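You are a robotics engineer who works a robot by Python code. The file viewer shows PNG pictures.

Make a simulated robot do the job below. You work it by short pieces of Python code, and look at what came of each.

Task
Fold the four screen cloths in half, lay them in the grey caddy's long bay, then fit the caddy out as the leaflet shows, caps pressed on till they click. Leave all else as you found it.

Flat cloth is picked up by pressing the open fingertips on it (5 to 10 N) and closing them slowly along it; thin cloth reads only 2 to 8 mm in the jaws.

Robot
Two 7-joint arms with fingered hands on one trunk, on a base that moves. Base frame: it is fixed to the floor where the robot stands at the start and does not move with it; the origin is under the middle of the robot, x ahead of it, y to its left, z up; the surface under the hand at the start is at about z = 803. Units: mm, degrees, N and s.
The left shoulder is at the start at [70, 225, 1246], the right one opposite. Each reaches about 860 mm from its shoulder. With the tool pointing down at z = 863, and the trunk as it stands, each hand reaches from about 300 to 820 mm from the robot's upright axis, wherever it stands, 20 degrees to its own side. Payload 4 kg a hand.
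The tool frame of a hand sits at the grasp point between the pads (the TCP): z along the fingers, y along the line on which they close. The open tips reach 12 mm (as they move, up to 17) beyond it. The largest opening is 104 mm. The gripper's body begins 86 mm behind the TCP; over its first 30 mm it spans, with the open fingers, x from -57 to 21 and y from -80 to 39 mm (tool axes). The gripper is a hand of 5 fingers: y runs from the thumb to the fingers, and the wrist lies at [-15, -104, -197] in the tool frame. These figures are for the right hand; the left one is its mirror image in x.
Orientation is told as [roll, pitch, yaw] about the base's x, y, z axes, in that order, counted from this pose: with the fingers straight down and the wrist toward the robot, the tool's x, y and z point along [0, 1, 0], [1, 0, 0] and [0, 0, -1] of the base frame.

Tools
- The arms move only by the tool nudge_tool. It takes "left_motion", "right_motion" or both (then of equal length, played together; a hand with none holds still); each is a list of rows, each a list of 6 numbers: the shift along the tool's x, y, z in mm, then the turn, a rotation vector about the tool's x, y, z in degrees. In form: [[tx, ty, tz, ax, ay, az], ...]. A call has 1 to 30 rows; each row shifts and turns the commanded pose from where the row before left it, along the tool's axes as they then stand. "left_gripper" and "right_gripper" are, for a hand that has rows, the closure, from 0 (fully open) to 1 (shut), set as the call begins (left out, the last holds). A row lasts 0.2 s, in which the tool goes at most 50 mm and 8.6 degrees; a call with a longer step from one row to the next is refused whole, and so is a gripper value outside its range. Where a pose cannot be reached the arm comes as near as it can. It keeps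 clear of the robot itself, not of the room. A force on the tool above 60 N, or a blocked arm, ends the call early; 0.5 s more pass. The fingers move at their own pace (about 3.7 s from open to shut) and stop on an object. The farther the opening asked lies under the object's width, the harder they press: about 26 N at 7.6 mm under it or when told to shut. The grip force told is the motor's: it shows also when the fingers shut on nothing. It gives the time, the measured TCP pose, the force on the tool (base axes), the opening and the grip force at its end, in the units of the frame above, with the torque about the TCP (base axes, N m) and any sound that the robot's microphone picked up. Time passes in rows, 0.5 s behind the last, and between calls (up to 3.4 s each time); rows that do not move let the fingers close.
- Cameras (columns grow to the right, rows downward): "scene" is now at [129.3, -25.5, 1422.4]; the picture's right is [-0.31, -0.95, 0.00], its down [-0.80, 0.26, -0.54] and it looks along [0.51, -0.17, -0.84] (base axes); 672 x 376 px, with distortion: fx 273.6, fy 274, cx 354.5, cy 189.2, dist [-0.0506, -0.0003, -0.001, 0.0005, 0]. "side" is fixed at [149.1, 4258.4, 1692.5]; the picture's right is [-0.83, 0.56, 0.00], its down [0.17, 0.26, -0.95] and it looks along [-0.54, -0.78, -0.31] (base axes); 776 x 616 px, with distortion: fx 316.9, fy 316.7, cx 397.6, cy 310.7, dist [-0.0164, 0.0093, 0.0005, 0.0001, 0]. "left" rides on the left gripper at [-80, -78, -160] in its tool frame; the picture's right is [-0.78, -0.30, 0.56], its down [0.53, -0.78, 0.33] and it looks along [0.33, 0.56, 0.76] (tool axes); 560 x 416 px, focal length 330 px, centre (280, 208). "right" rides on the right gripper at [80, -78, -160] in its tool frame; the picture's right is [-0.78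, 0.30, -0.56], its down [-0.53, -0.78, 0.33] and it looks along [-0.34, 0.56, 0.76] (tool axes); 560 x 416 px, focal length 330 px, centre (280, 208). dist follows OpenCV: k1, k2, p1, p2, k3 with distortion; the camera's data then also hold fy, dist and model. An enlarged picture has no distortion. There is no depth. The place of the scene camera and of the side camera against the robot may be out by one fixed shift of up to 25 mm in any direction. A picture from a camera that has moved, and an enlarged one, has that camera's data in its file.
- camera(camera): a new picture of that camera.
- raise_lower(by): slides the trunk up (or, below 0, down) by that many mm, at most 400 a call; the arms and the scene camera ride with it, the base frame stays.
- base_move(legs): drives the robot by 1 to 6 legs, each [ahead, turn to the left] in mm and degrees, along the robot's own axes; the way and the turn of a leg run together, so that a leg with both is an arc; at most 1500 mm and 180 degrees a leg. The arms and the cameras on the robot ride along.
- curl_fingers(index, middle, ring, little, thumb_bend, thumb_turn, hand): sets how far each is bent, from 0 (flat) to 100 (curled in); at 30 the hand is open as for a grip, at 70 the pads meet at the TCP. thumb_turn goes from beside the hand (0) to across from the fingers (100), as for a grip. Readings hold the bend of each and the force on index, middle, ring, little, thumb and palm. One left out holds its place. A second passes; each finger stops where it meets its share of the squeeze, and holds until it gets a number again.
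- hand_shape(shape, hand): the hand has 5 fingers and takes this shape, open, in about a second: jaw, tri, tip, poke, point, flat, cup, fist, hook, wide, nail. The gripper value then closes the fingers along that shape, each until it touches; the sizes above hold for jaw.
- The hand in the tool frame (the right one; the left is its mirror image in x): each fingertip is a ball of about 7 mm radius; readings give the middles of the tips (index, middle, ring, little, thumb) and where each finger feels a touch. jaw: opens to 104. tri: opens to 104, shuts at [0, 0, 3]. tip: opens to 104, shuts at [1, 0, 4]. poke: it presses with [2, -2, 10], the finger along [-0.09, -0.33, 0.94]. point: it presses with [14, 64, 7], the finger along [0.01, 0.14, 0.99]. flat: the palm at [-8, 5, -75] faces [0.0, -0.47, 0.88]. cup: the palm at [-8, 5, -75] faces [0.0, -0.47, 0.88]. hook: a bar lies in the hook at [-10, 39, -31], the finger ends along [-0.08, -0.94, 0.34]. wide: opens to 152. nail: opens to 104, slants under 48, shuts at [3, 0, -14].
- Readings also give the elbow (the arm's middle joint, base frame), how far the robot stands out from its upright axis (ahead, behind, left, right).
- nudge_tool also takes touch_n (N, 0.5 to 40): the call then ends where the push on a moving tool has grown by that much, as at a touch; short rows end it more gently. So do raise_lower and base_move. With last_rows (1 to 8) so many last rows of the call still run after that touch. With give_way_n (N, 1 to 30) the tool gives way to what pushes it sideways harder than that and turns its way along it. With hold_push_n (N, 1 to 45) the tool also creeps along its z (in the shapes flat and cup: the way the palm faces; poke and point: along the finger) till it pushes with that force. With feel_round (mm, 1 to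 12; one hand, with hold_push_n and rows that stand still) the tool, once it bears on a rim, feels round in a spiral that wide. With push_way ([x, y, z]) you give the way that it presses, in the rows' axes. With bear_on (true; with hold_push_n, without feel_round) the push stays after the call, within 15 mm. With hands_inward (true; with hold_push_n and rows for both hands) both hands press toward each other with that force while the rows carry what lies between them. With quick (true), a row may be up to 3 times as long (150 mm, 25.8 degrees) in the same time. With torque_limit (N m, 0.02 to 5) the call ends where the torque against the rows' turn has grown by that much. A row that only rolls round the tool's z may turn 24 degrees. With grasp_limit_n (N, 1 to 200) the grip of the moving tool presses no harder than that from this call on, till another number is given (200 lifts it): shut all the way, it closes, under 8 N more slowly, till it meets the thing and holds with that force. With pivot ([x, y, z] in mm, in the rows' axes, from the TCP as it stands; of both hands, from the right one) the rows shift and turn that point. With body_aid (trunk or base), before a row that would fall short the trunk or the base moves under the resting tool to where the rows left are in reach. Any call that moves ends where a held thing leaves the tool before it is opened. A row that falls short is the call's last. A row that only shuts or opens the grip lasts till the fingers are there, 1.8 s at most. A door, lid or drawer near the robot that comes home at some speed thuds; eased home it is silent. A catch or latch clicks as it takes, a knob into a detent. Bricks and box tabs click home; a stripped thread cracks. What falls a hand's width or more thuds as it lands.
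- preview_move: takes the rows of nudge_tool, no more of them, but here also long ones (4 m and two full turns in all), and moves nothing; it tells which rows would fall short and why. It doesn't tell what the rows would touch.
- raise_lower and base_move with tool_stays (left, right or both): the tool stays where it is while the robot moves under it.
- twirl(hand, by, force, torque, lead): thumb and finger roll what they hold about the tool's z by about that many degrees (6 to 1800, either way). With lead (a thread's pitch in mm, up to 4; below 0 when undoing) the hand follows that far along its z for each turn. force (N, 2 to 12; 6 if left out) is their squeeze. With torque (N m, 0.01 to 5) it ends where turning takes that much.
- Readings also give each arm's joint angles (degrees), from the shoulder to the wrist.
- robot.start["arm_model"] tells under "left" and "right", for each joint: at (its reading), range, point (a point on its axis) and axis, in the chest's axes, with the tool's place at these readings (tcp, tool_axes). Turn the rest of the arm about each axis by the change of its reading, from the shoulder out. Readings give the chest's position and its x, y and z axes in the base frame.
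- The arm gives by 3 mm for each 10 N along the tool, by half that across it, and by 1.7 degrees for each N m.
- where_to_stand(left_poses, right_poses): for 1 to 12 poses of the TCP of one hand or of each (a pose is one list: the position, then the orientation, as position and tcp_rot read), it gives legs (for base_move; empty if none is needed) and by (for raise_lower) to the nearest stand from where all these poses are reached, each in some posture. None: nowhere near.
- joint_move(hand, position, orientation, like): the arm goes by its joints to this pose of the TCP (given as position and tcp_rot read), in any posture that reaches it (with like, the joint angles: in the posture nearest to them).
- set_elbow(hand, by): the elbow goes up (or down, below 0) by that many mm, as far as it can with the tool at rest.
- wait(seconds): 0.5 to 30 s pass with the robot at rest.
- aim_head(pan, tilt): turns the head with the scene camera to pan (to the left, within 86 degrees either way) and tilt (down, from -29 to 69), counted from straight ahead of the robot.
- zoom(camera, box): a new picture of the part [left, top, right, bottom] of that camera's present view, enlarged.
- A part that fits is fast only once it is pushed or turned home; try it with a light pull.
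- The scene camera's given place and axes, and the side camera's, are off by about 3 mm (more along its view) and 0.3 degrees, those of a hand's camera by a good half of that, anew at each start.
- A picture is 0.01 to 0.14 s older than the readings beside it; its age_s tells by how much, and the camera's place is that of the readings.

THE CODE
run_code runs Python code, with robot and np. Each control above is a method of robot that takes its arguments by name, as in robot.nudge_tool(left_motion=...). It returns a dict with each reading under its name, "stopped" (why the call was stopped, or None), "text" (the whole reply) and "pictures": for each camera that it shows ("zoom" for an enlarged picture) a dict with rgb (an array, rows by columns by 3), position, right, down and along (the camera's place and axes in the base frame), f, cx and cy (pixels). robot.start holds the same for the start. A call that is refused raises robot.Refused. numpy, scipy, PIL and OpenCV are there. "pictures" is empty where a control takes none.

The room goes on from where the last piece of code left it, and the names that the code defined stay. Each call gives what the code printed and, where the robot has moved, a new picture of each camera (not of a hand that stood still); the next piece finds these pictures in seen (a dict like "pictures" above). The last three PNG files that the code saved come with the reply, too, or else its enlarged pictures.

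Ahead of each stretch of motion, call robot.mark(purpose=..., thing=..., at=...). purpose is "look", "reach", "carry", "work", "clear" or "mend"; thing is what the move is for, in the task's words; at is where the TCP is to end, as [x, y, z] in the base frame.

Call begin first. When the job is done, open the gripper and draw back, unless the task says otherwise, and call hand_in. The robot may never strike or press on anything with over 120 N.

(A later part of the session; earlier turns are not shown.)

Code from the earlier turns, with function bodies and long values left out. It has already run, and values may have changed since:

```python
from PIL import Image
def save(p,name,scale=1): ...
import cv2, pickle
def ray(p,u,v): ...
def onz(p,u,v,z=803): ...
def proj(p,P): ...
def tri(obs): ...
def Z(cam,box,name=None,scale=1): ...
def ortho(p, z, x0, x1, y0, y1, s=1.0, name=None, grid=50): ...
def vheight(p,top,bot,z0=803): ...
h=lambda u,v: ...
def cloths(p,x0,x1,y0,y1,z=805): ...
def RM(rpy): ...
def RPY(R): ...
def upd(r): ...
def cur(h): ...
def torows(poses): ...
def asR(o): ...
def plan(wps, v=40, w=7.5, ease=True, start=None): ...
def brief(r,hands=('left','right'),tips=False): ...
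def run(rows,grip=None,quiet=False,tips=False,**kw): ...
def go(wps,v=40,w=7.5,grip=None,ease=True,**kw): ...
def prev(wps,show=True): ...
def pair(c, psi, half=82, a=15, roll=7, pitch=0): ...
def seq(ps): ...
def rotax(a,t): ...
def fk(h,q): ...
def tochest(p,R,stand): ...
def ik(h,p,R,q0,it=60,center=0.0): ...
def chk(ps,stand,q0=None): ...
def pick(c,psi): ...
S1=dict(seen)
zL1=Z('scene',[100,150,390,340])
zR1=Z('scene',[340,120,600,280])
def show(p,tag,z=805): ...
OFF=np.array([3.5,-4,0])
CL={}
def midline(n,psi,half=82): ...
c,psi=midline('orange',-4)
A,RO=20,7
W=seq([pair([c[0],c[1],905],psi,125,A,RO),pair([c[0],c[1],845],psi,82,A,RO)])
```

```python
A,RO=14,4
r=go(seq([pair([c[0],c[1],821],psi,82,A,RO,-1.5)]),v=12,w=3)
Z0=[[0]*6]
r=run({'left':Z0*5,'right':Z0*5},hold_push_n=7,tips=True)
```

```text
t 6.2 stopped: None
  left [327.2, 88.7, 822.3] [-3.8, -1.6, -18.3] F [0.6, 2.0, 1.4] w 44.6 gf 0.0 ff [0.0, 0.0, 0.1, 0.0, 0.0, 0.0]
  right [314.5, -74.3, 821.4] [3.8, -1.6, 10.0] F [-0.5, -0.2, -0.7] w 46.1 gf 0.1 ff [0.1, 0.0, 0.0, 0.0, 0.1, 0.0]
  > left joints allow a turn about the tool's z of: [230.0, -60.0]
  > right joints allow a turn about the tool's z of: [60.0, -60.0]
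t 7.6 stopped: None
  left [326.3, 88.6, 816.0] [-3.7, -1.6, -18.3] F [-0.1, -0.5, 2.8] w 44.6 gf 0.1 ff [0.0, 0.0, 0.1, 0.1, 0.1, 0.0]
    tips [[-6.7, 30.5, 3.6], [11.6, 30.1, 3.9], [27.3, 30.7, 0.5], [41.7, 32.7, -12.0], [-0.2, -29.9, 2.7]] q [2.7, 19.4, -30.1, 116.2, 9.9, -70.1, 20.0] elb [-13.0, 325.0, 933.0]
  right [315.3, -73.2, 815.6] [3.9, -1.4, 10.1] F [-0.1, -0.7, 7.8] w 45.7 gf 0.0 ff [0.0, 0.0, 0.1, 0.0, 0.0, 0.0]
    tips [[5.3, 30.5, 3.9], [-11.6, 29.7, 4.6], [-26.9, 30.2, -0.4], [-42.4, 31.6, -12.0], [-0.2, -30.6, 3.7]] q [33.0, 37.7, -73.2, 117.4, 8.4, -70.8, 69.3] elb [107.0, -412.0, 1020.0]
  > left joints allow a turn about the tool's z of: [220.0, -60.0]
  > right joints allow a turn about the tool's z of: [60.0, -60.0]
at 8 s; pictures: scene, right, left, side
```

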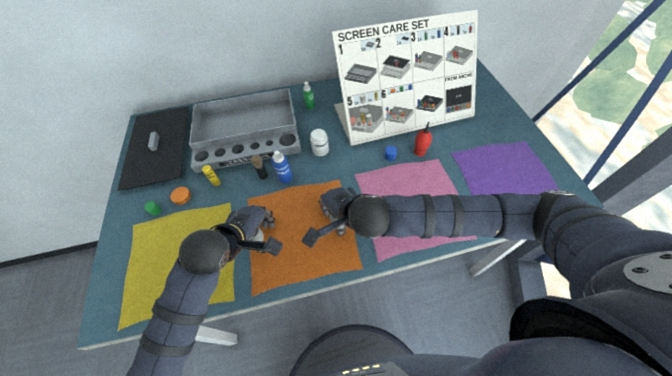

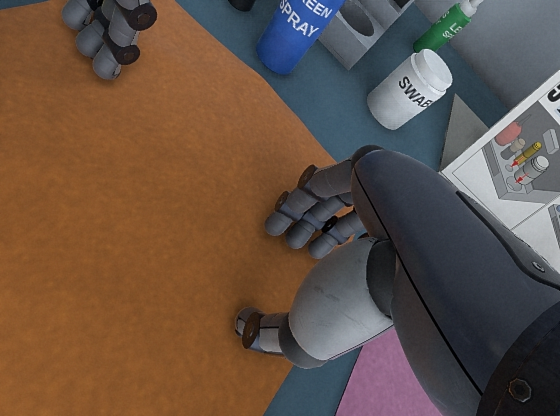

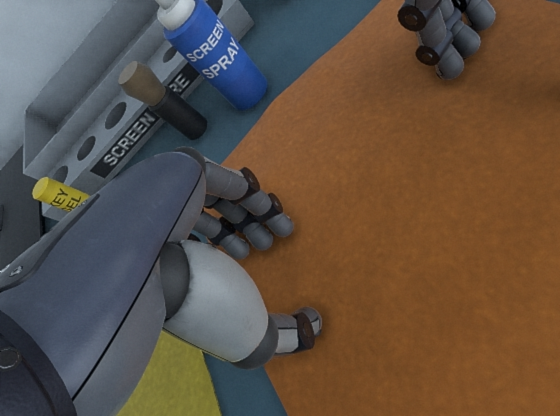

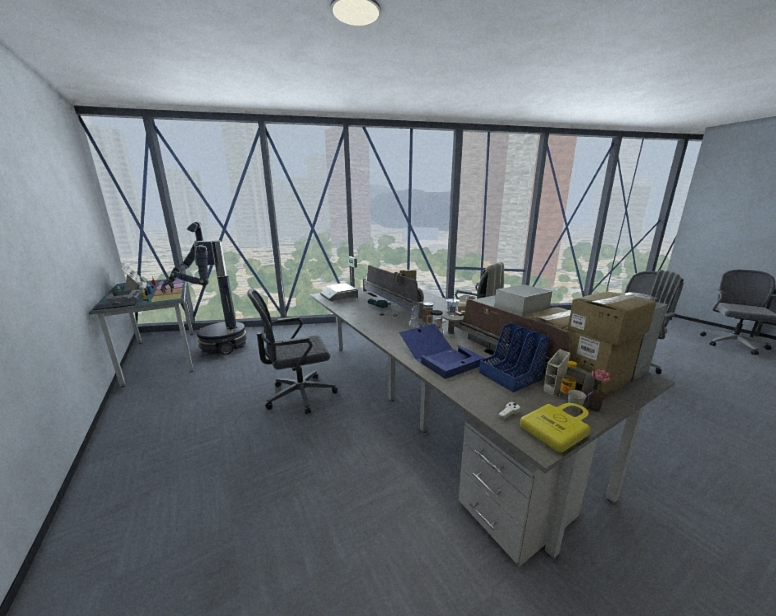

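```python
r=run({'left':Z0*3,'right':Z0*3},hold_push_n=8)
robot.mark(purpose='work',thing='orange screen cloth',at=[float(c[0]),float(c[1]),815])
r=run({'left':Z0*10,'right':Z0*10},grip=1.0,hold_push_n=8,tips=True)
Z('scene',[190,160,400,300],'c.png',2)
```

```text
t 8.4 stopped: None
  left [326.7, 88.2, 815.6] [-3.7, -1.5, -18.3] F [-0.4, 0.2, 7.4] w 45.0 gf 0.0 ff [0.0, 0.1, 0.0, 0.0, 0.0, 0.0]
  right [315.2, -72.8, 815.7] [3.9, -1.4, 10.1] F [-0.3, -1.1, 7.5] w 45.7 gf 0.1 ff [0.0, 0.0, 0.0, 0.1, 0.0, 0.1]
  > left joints allow a turn about the tool's z of: [220.0, -60.0]
  > right joints allow a turn about the tool's z of: [60.0, -60.0]
t 10.9 stopped: stopped in row 1 (left hand): the held thing left the tool; the commanded pose is now the measured one
  left [327.0, 87.9, 815.1] [-3.7, -1.6, -18.4] F [-1.0, 0.5, 9.7] w 0.4 gf 0.1 ff [0.0, 0.0, 0.0, 0.0, 0.0, 0.1]
    tips [[-5.7, 1.0, 3.3], [10.7, 9.4, 4.3], [26.9, -0.5, -0.3], [41.8, 2.5, -12.4], [1.7, -10.3, 2.8]] q [2.7, 19.4, -30.2, 116.2, 9.7, -69.9, 20.0] elb [-13.0, 325.0, 932.0]
  right [317.3, -72.4, 815.3] [3.8, -1.5, 10.1] F [1.0, -0.1, -0.7] w 2.5 gf 26.5 ff [0.0, 0.1, 0.0, 0.0, 0.0, 0.0]
    tips [[5.8, -1.1, 2.9], [-9.7, 0.3, 0.7], [-28.1, -0.6, 0.0], [-43.2, 0.8, -13.0], [-0.7, -6.9, -0.9]] q [33.1, 37.4, -73.1, 117.2, 8.2, -71.0, 69.2] elb [108.0, -410.9, 1020.0]
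  > left joints allow a turn about the tool's z of: [220.0, -60.0]
  > right joints allow a turn about the tool's z of: [60.0, -60.0]
  > stopped in row 1 (left hand): the held thing left the tool; the commanded pose is now the measured one
at 11 s; pictures: scene, right, left, side, c.png
```

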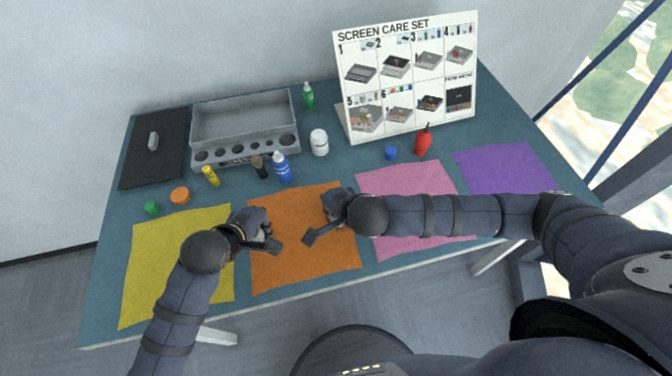

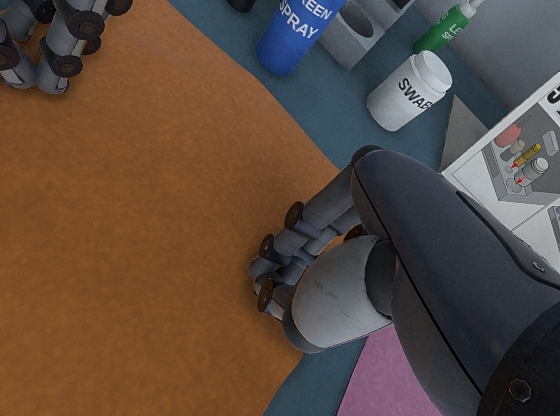

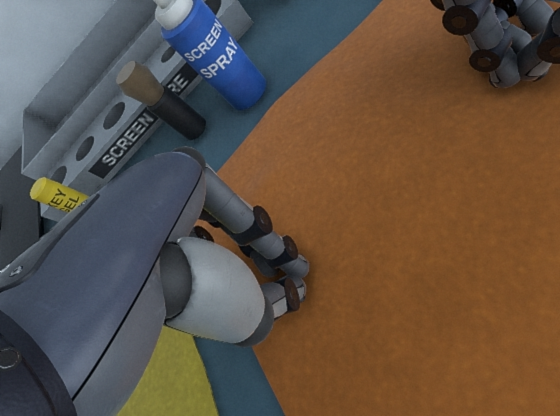

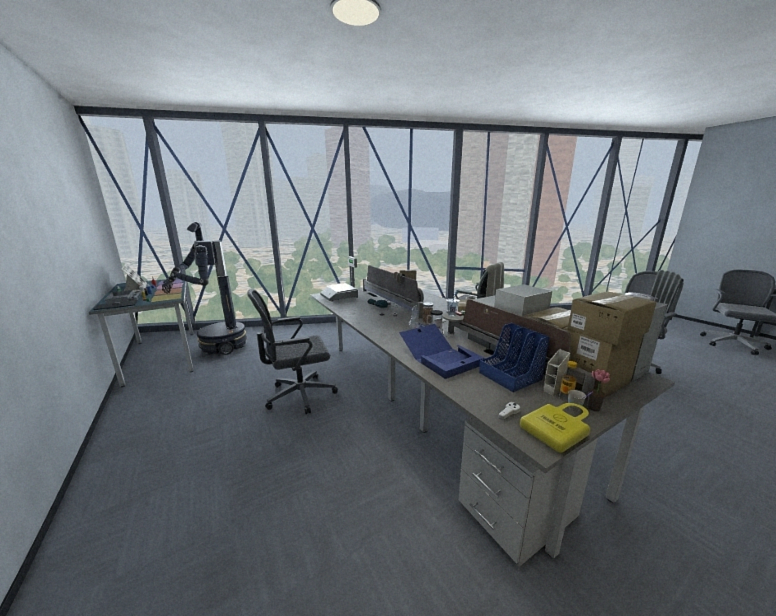

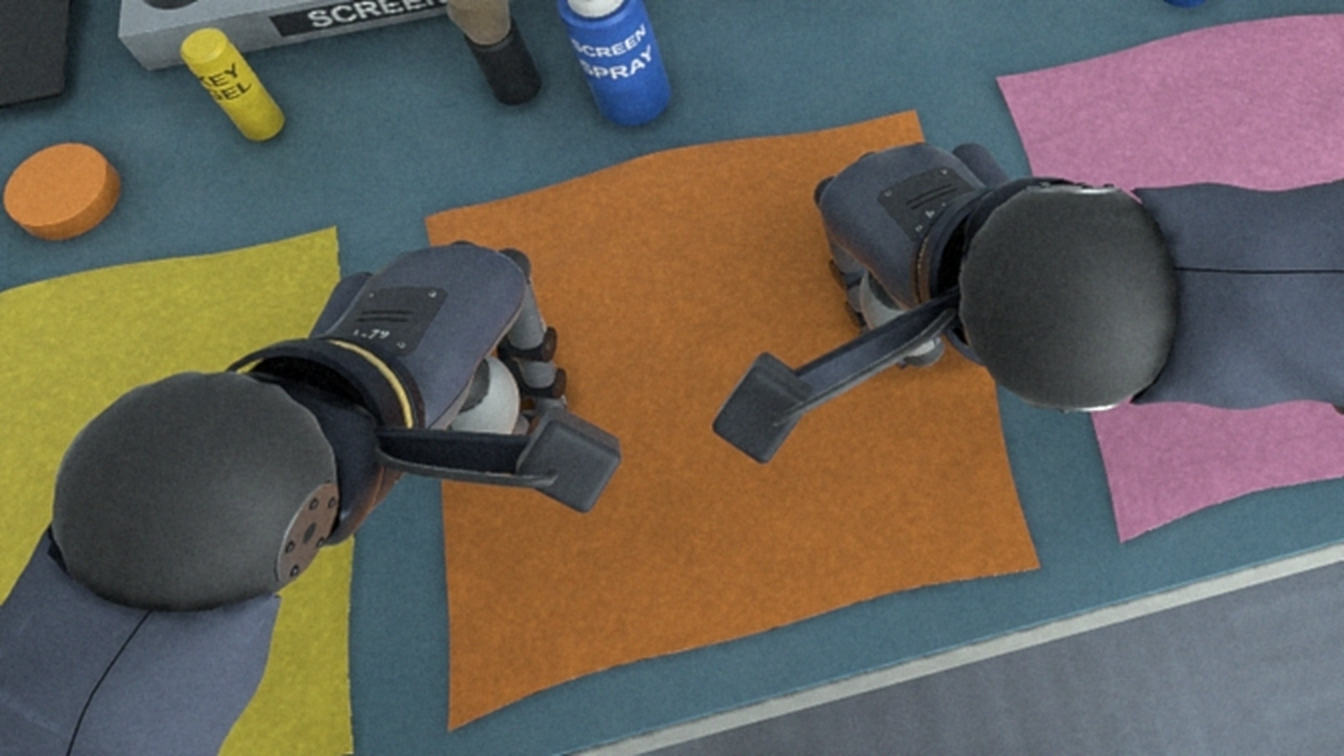

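```python
Z('right',[200,200,380,380],'a.png',2)
Z('left',[200,200,380,380],'b.png',2)
Z('left',[420,0,560,130],'c.png',2)
print(r['text'])
```

```text
time: 10.9
left_position: [327.0, 87.9, 815.1]
left_tcp_rot: [-3.7, -1.6, -18.4]
left_force: [-1.0, 0.5, 9.7]
left_moment: [0.02, 0.31, 0.13]
left_grip_width: 0.4
left_finger_force: 0.1
left_shape: jaw
left_bend: [71.0, 69.0, 72.0, 72.0, 68.0, 100.0]
left_finger forces: [0.0, 0.0, 0.0, 0.0, 0.0, 0.1]
left_fingertips: [[-5.7, 1.0, 3.3], [10.7, 9.4, 4.3], [26.9, -0.5, -0.3], [41.8, 2.5, -12.4], [1.7, -10.3, 2.8]]
left_joint angles: [2.7, 19.4, -30.2, 116.2, 9.7, -69.9, 20.0]
left_elbow: [-13.0, 325.0, 932.0]
right_position: [317.3, -72.4, 815.3]
right_tcp_rot: [3.8, -1.5, 10.1]
right_force: [1.0, -0.1, -0.7]
right_moment: [-0.01, -0.04, 0.0]
right_grip_width: 2.5
right_finger_force: 26.5
right_shape: jaw
right_bend: [71.0, 73.0, 72.0, 72.0, 64.0, 100.0]
right_finger forces: [0.0, 0.1, 0.0, 0.0, 0.0, 0.0]
right_fingertips: [[5.8, -1.1, 2.9], [-9.7, 0.3, 0.7], [-28.1, -0.6, 0.0], [-43.2, 0.8, -13.0], [-0.7, -6.9, -0.9]]
right_joint angles: [33.1, 37.4, -73.1, 117.2, 8.2, -71.0, 69.2]
right_elbow: [108.0, -410.9, 1020.0]
left joints allow a turn about the tool's z of: [220.0, -60.0]
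right joints allow a turn about the tool's z of: [60.0, -60.0]
trunk travel left (down, up): [-741.0, 199.0]
robot x, y, heading: [-118.5, -1.6, -0.1]
stands out: [500.0, 270.0, 400.0, 480.0]
chest position: [-115.6, 0.2, 1245.7]
chest axes: [[1.0, -0.002, -0.0001], [0.002, 1.0, 0.0], [0.0001, 0.0, 1.0]]
head pan, tilt: [-17.9, 57.2]
stopped in row 1 (left hand): the held thing left the tool; the commanded pose is now the measured one
at 11 s; pictures: a.png, b.png, c.png
```

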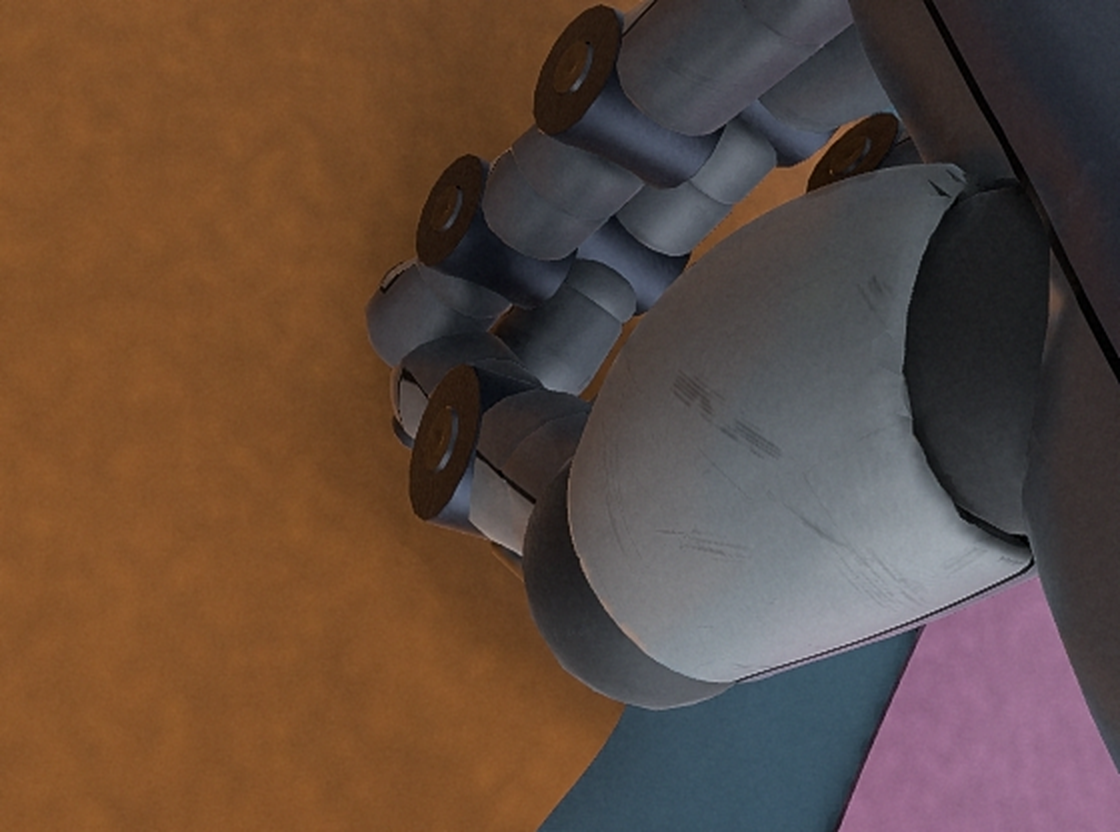

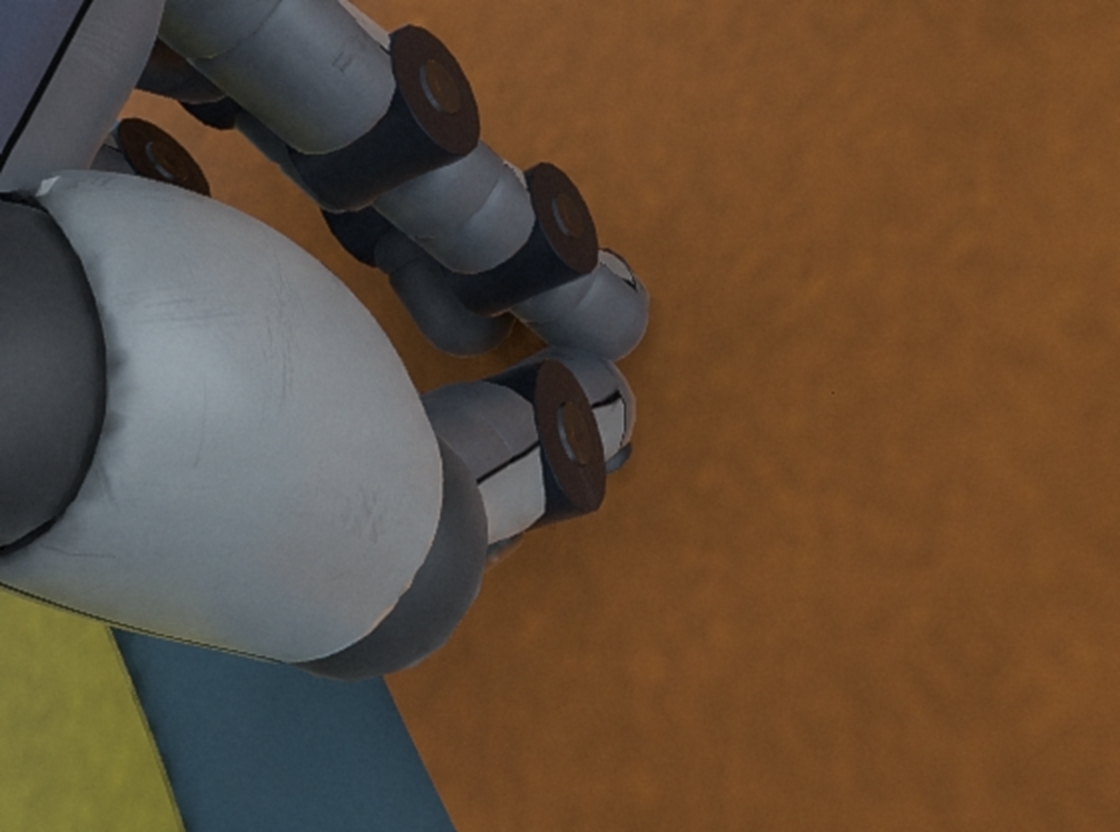

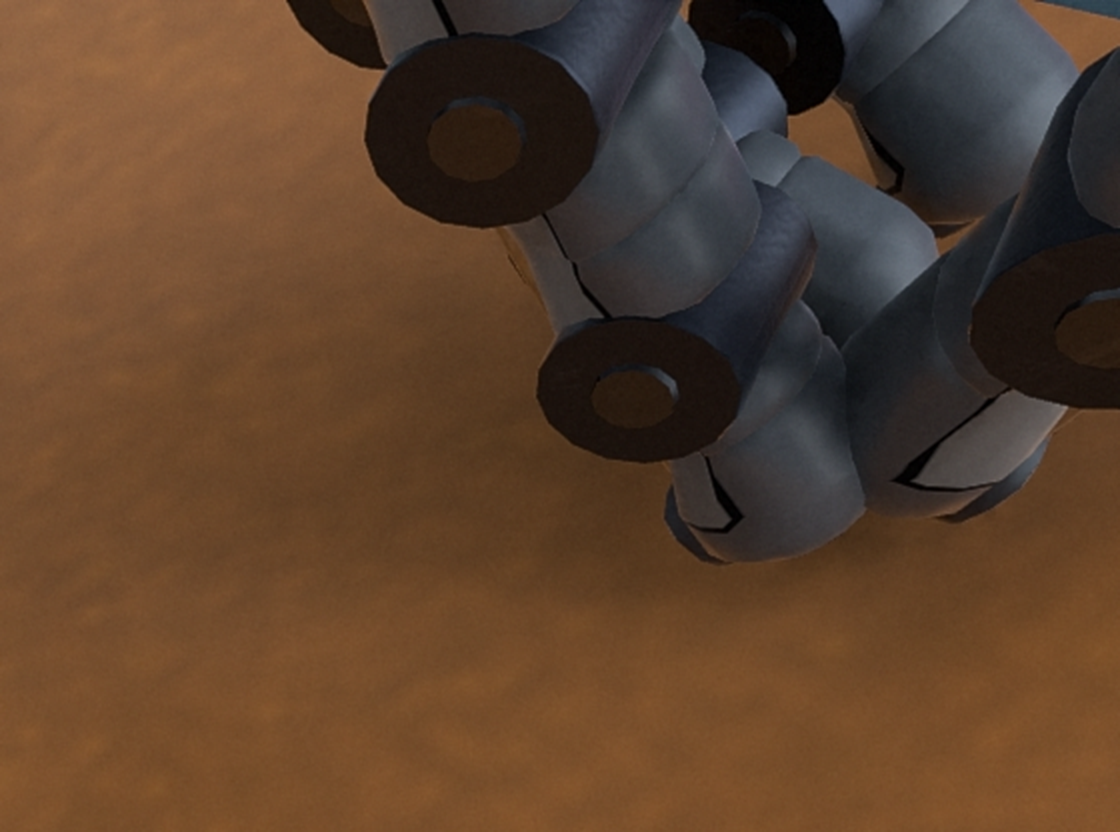

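```python
r=run({'left':Z0*5},grip=1.0,hold_push_n=8,tips=True)
Z('scene',[190,160,400,300],'c.png',2)
```

```text
t 12.4 stopped: None
  left [326.8, 88.3, 814.3] [-3.6, -1.7, -18.3] F [-2.1, 1.7, 6.2] w 0.0 gf 25.9 ff [0.0, 0.1, 0.0, 0.0, 0.0, 0.1]
    tips [[-7.2, 1.8, 3.9], [10.4, 4.3, 2.6], [27.1, -0.7, 0.1], [41.8, 2.5, -12.4], [2.3, 1.1, 0.8]] q [2.6, 19.4, -30.2, 116.1, 9.6, -69.6, 20.1] elb [-14.0, 325.0, 932.0]
  > left joints allow a turn about the tool's z of: [220.0, -60.0]
at 12 s; pictures: scene, side, c.png
```

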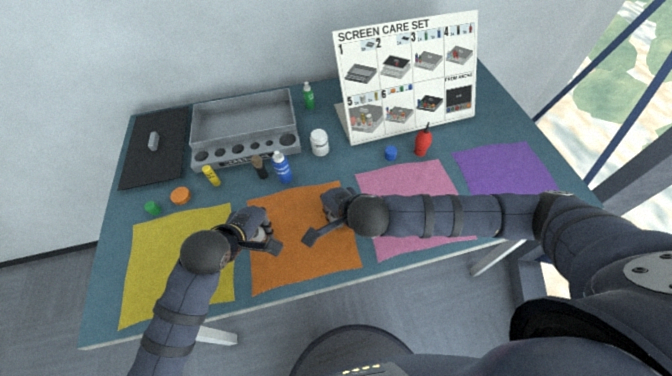

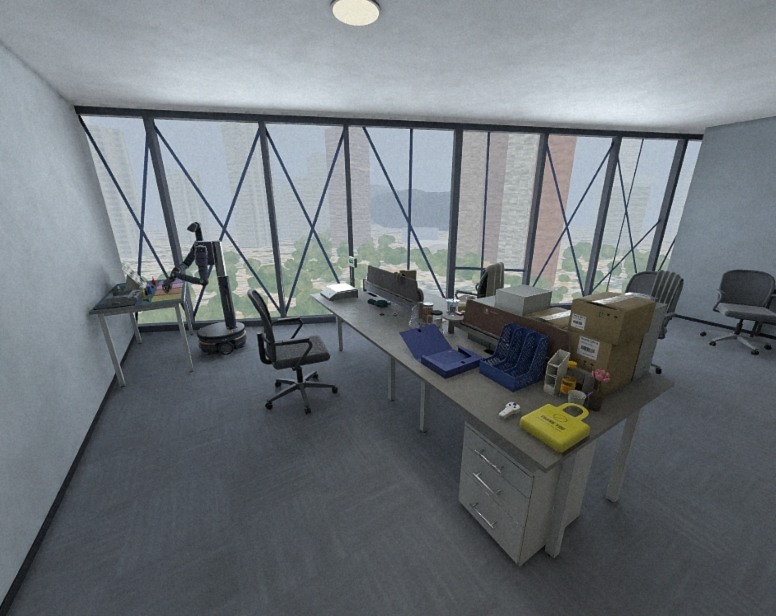

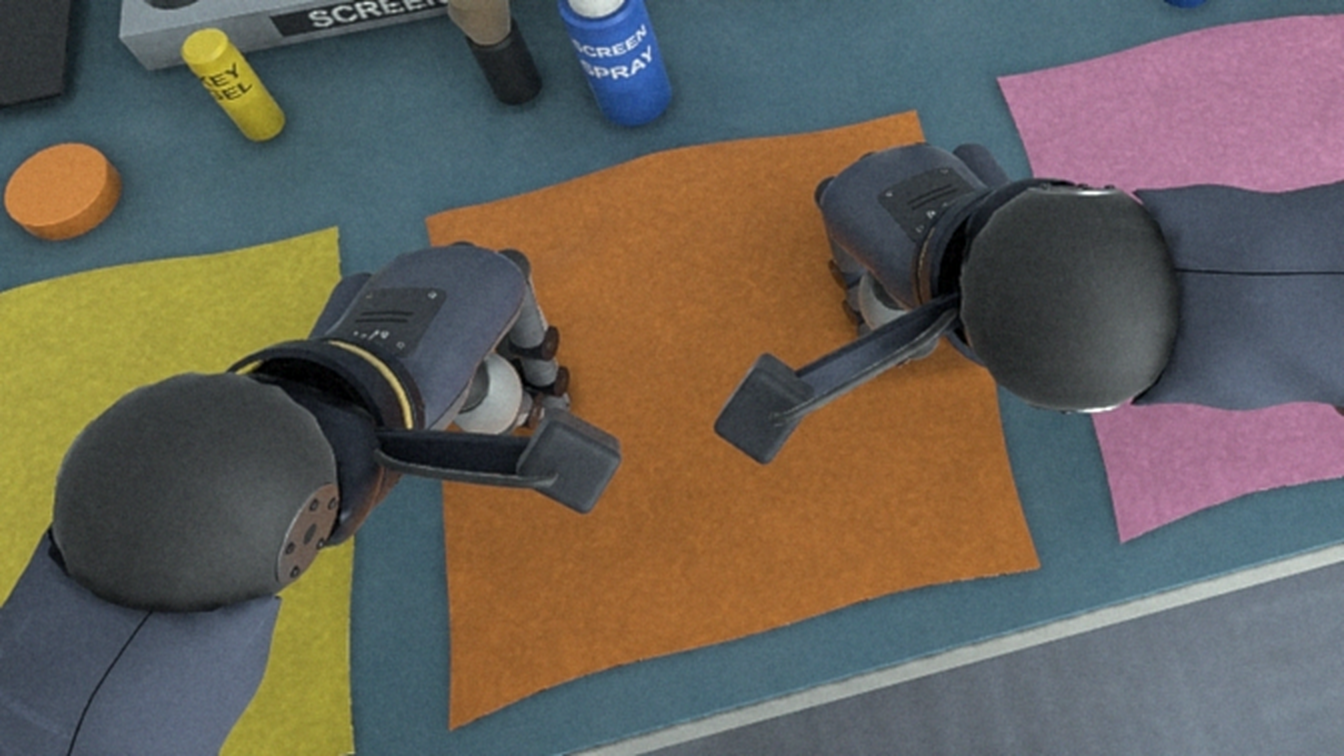

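```python
robot.mark(purpose='mend',thing='orange screen cloth',at=[327,88,815])
P=pair([c[0],c[1],820],psi,82,A,RO,-2)['left']
rows=plan({'left':[P]},v=4,ease=False); rows['left']+=Z0*6
r=run(rows,grip=0.56,tips=True)
r=run({'left':Z0*7},hold_push_n=7,tips=True)
r=run({'left':Z0*4},grip=1.0,hold_push_n=7,tips=True)
Z('scene',[190,160,400,300],'c.png',2)
```

```text
t 14.2 stopped: None
  left [327.4, 88.7, 817.8] [-3.7, -1.6, -18.3] F [0.0, -1.4, 1.5] w 45.4 gf 0.1 ff [0.1, 0.1, 0.0, 0.0, 0.0, 0.0]
    tips [[-6.1, 29.7, 4.2], [10.0, 29.6, 3.6], [28.1, 31.4, -0.3], [43.1, 31.6, -11.9], [0.0, -30.9, 2.5]] q [2.9, 19.4, -30.0, 116.5, 10.1, -70.4, 20.0] elb [-12.0, 325.0, 933.0]
  > left joints allow a turn about the tool's z of: [230.0, -60.0]
t 16.0 stopped: None
  left [327.5, 88.6, 816.1] [-3.7, -1.4, -18.4] F [0.3, -0.7, 6.8] w 44.3 gf 0.1 ff [0.0, 0.0, 0.0, 0.0, 0.0, 0.1]
    tips [[-6.1, 29.7, 4.2], [10.0, 29.6, 3.6], [28.1, 31.4, -0.3], [43.1, 31.6, -11.9], [0.0, -30.9, 2.5]] q [3.0, 19.4, -30.1, 116.1, 10.1, -70.3, 19.9] elb [-12.0, 325.0, 933.0]
  > left joints allow a turn about the tool's z of: [220.0, -60.0]
t 19.0 stopped: stopped in row 3 (left hand): the held thing left the tool; the commanded pose is now the measured one
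  left [327.7, 88.1, 815.7] [-3.7, -1.7, -18.4] F [-0.2, 2.4, 5.6] w 0.0 gf 0.1 ff [0.0, 0.1, 0.0, 0.0, 0.0, 0.0]
    tips [[-6.2, -1.2, 3.4], [11.0, 3.2, 3.7], [27.9, 0.3, 1.1], [41.9, 1.9, -12.3], [0.7, -11.0, 3.4]] q [2.8, 19.3, -30.1, 116.1, 9.8, -69.9, 20.0] elb [-12.0, 325.0, 932.0]
  > left joints allow a turn about the tool's z of: [220.0, -60.0]
  > stopped in row 3 (left hand): the held thing left the tool; the commanded pose is now the measured one
at 19 s; pictures: scene, side, c.png
```

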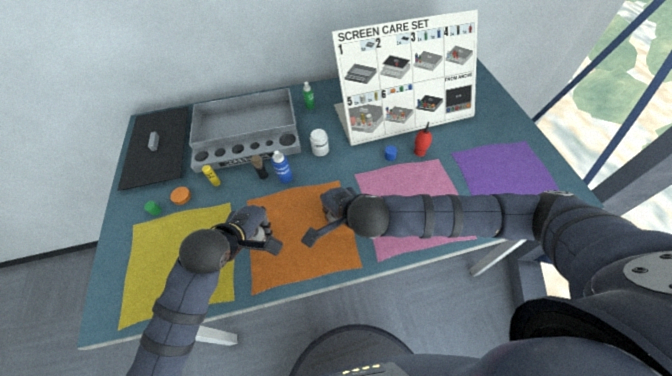

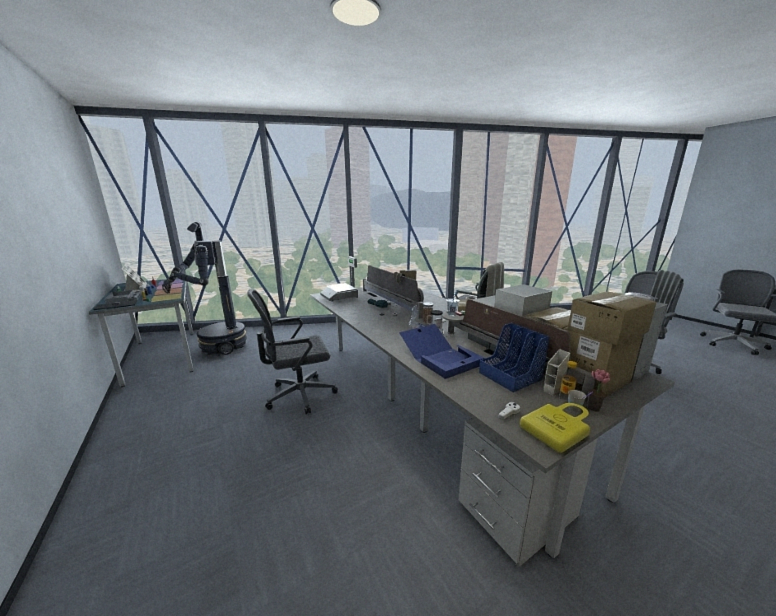

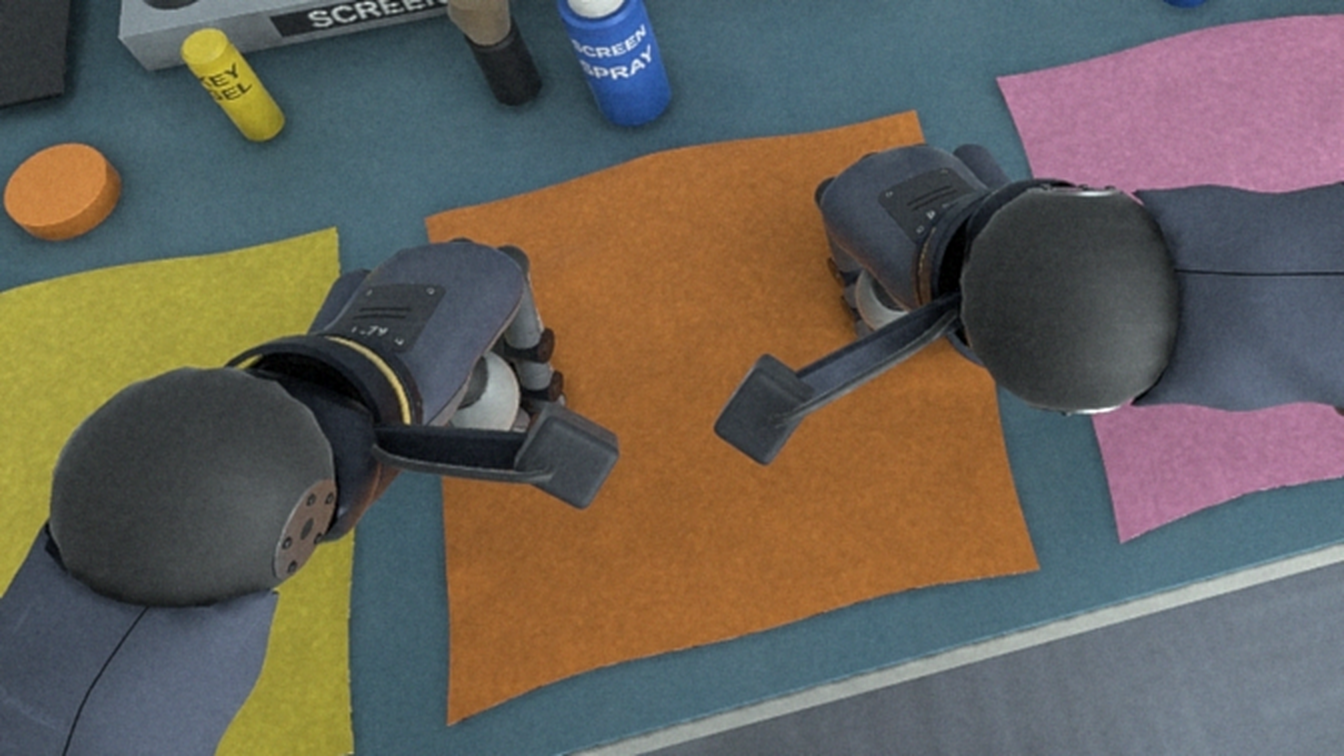

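```python
pr=robot.camera(camera='right')['pictures']['right']; pl=robot.camera(camera='left')['pictures']['left']
def enh(im):
    g=cv2.GaussianBlur(im.astype(np.float32),(0,0),2.0); return np.clip((g-g.mean((0,1)))*3+128,0,255).astype(np.uint8)
a=ortho(pr,805,170,470,-140,160,s=3,grid=0); b=ortho(pl,805,170,470,-140,160,s=3,grid=0)
Image.fromarray(np.hstack([a,b])).save('a.png')
p=Z('scene',[345,150,485,270],'b.png',2)
import matplotlib; matplotlib.use('Agg'); import matplotlib.pyplot as plt
fig,ax=plt.subplots(4,1,figsize=(12,10))
im=ortho(S1['left'],805,440,490,160,430,s=4,grid=0); g=im[...,0].astype(float)-im[...,2]
e=[490-np.interp(20,np.maximum.accumulate(cv2.GaussianBlur(g,(0,0),1.5)[:,j]),np.arange(g.shape[0]))/4 for j in range(g.shape[1])]
ax[0].plot(430-np.arange(len(e))/4,e); ax[0].set_ylim(452,474)
im=ortho(S1['right'],805,405,450,-420,-160,s=4,grid=0); g=im[...,0].astype(float)-im[...,1]
e=[450-np.interp(10,np.maximum.accumulate(cv2.GaussianBlur(g,(0,0),1.5)[:,j]),np.arange(g.shape[0]))/4 for j in range(g.shape[1])]
ax[1].plot(-160-np.arange(len(e))/4,e); ax[1].set_ylim(414,444)
im=ortho(S1['left'],805,205,470,405,445,s=4,grid=0); g=(im[...,0].astype(float)-im[...,2]).T
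e=[445-np.interp(20,np.maximum.accumulate(cv2.GaussianBlur(g,(0,0),1.5)[:,j]),np.arange(g.shape[0]))/4 for j in range(g.shape[1])]
ax[2].plot(470-np.arange(len(e))/4,e); ax[2].set_ylim(414,434)
plt.savefig('c.png')
```

```text
Traceback (most recent call last):
  File "code16", line 8, in <module>
    import matplotlib; matplotlib.use('Agg'); import matplotlib.pyplot as plt
    ^^^^^^^^^^^^^^^^^
ModuleNotFoundError: No module named 'matplotlib'
at 23 s; pictures: a.png, b.png
```

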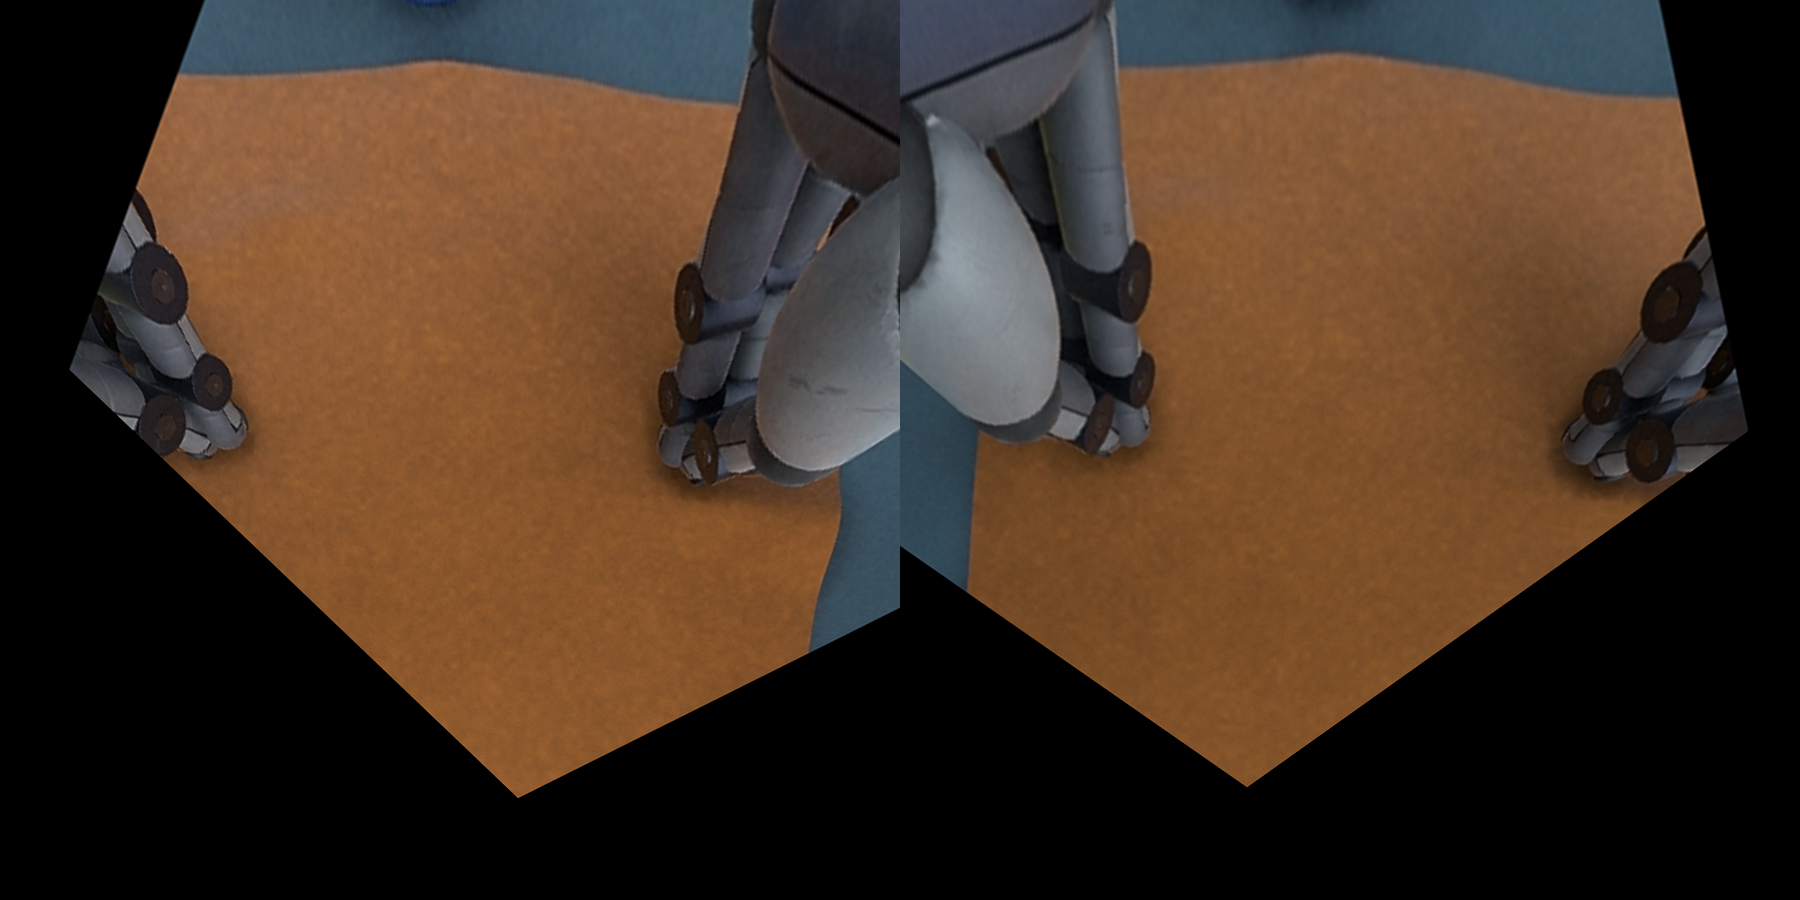

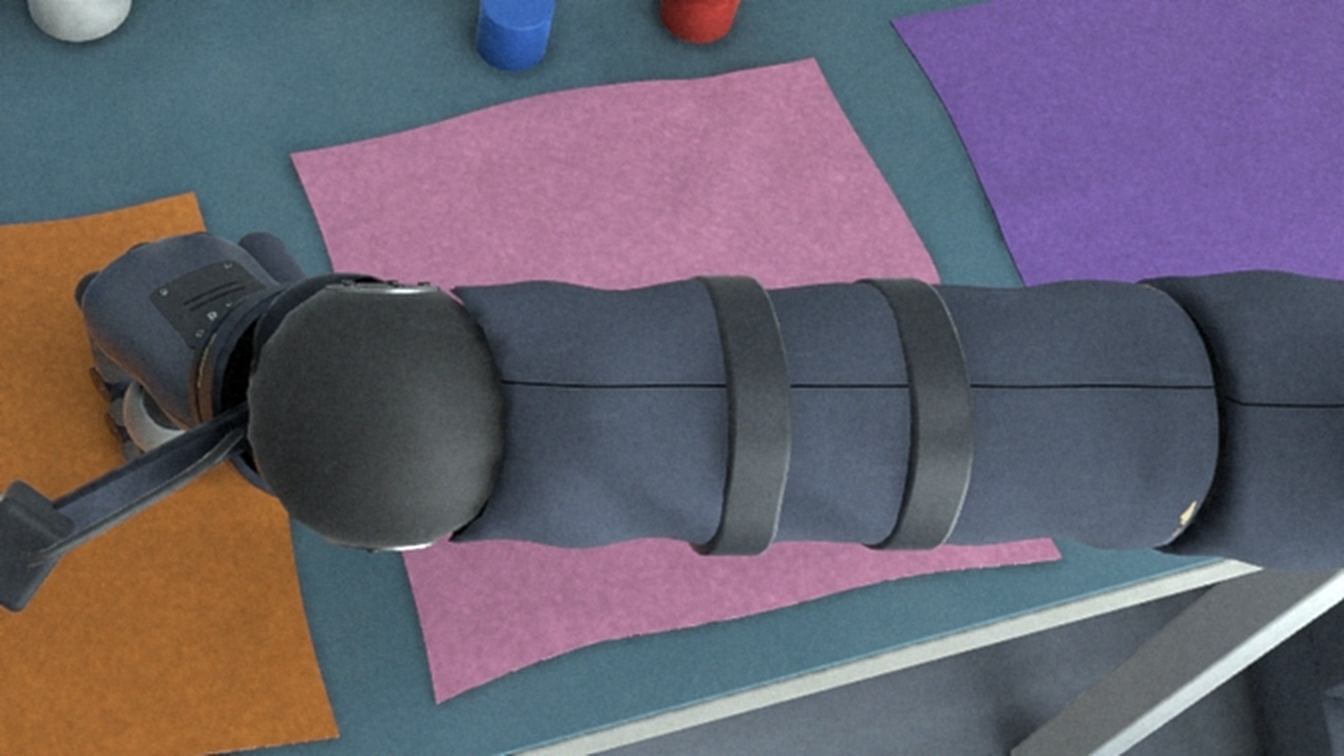

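```python
P=pair([c[0],c[1],823],psi,82,A,RO,-2)['left']; pr_,Rr=cur('right')
rows=plan({'left':[P],'right':[(pr_+[0,0,18],Rr)]},v=6,ease=False)
for h in rows: rows[h]+=Z0*11
r=run(rows,grip={'left':0.1},tips=True)
```

```text
t 27.4 stopped: None
  left [326.6, 89.1, 821.1] [-3.7, -1.6, -18.3] F [-0.5, 0.0, 2.7] w 96.5 gf 0.1 ff [0.1, 0.1, 0.1, 0.0, 0.0, 0.0]
    tips [[-5.8, 49.6, 5.1], [12.2, 53.8, 4.3], [27.8, 54.1, -0.1], [42.1, 54.1, -17.3], [-0.9, -55.2, 3.3]] q [2.9, 19.5, -29.9, 117.1, 10.2, -71.0, 20.0] elb [-12.0, 326.0, 933.0]
  right [316.7, -72.6, 833.6] [3.8, -1.6, 10.1] F [0.4, -0.8, -1.2] w 0.0 gf 2.8 ff [0.1, 0.1, 0.1, 0.0, 0.0, 0.0]
    tips [[7.1, 4.6, 4.7], [-10.3, 2.4, 4.1], [-27.8, 3.4, -0.2], [-41.8, 5.5, -13.5], [-0.6, -4.5, 1.5]] q [34.1, 37.8, -72.1, 119.8, 9.9, -73.5, 68.5] elb [111.0, -413.0, 1024.0]
  > left joints allow a turn about the tool's z of: [230.0, -60.0]
  > right joints allow a turn about the tool's z of: [60.0, -240.0]
at 27 s; pictures: scene, right, left, side
```

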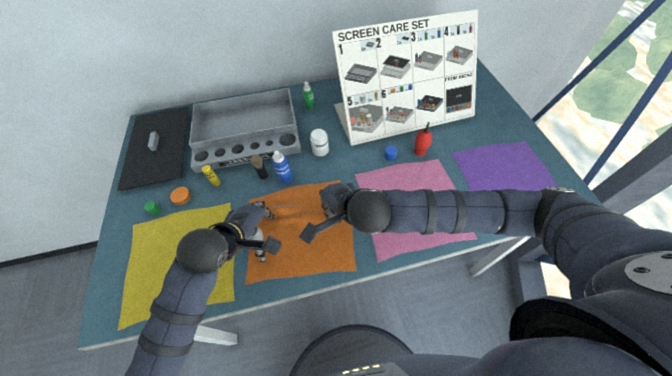

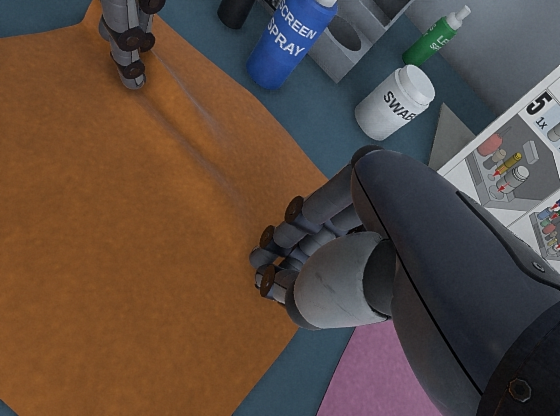

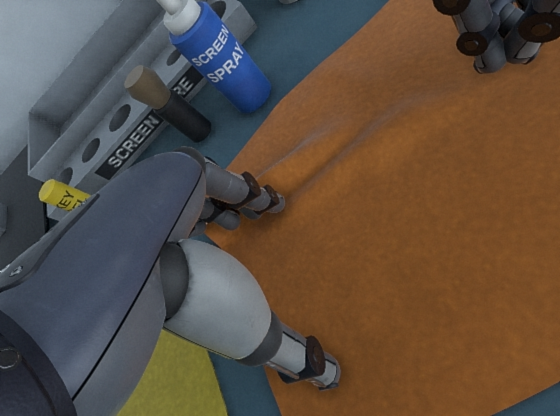

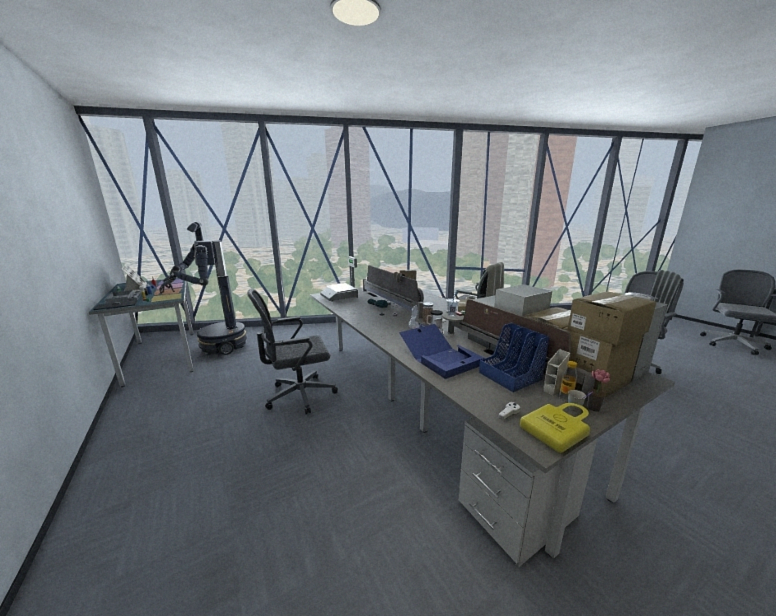

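```python
Z('right',[40,0,260,170],'a.png',2)
Z('left',[150,110,370,290],'b.png',2)
Z('scene',[190,160,400,300],'c.png',2)
```

```text
at 27 s; pictures: a.png, b.png, c.png
```

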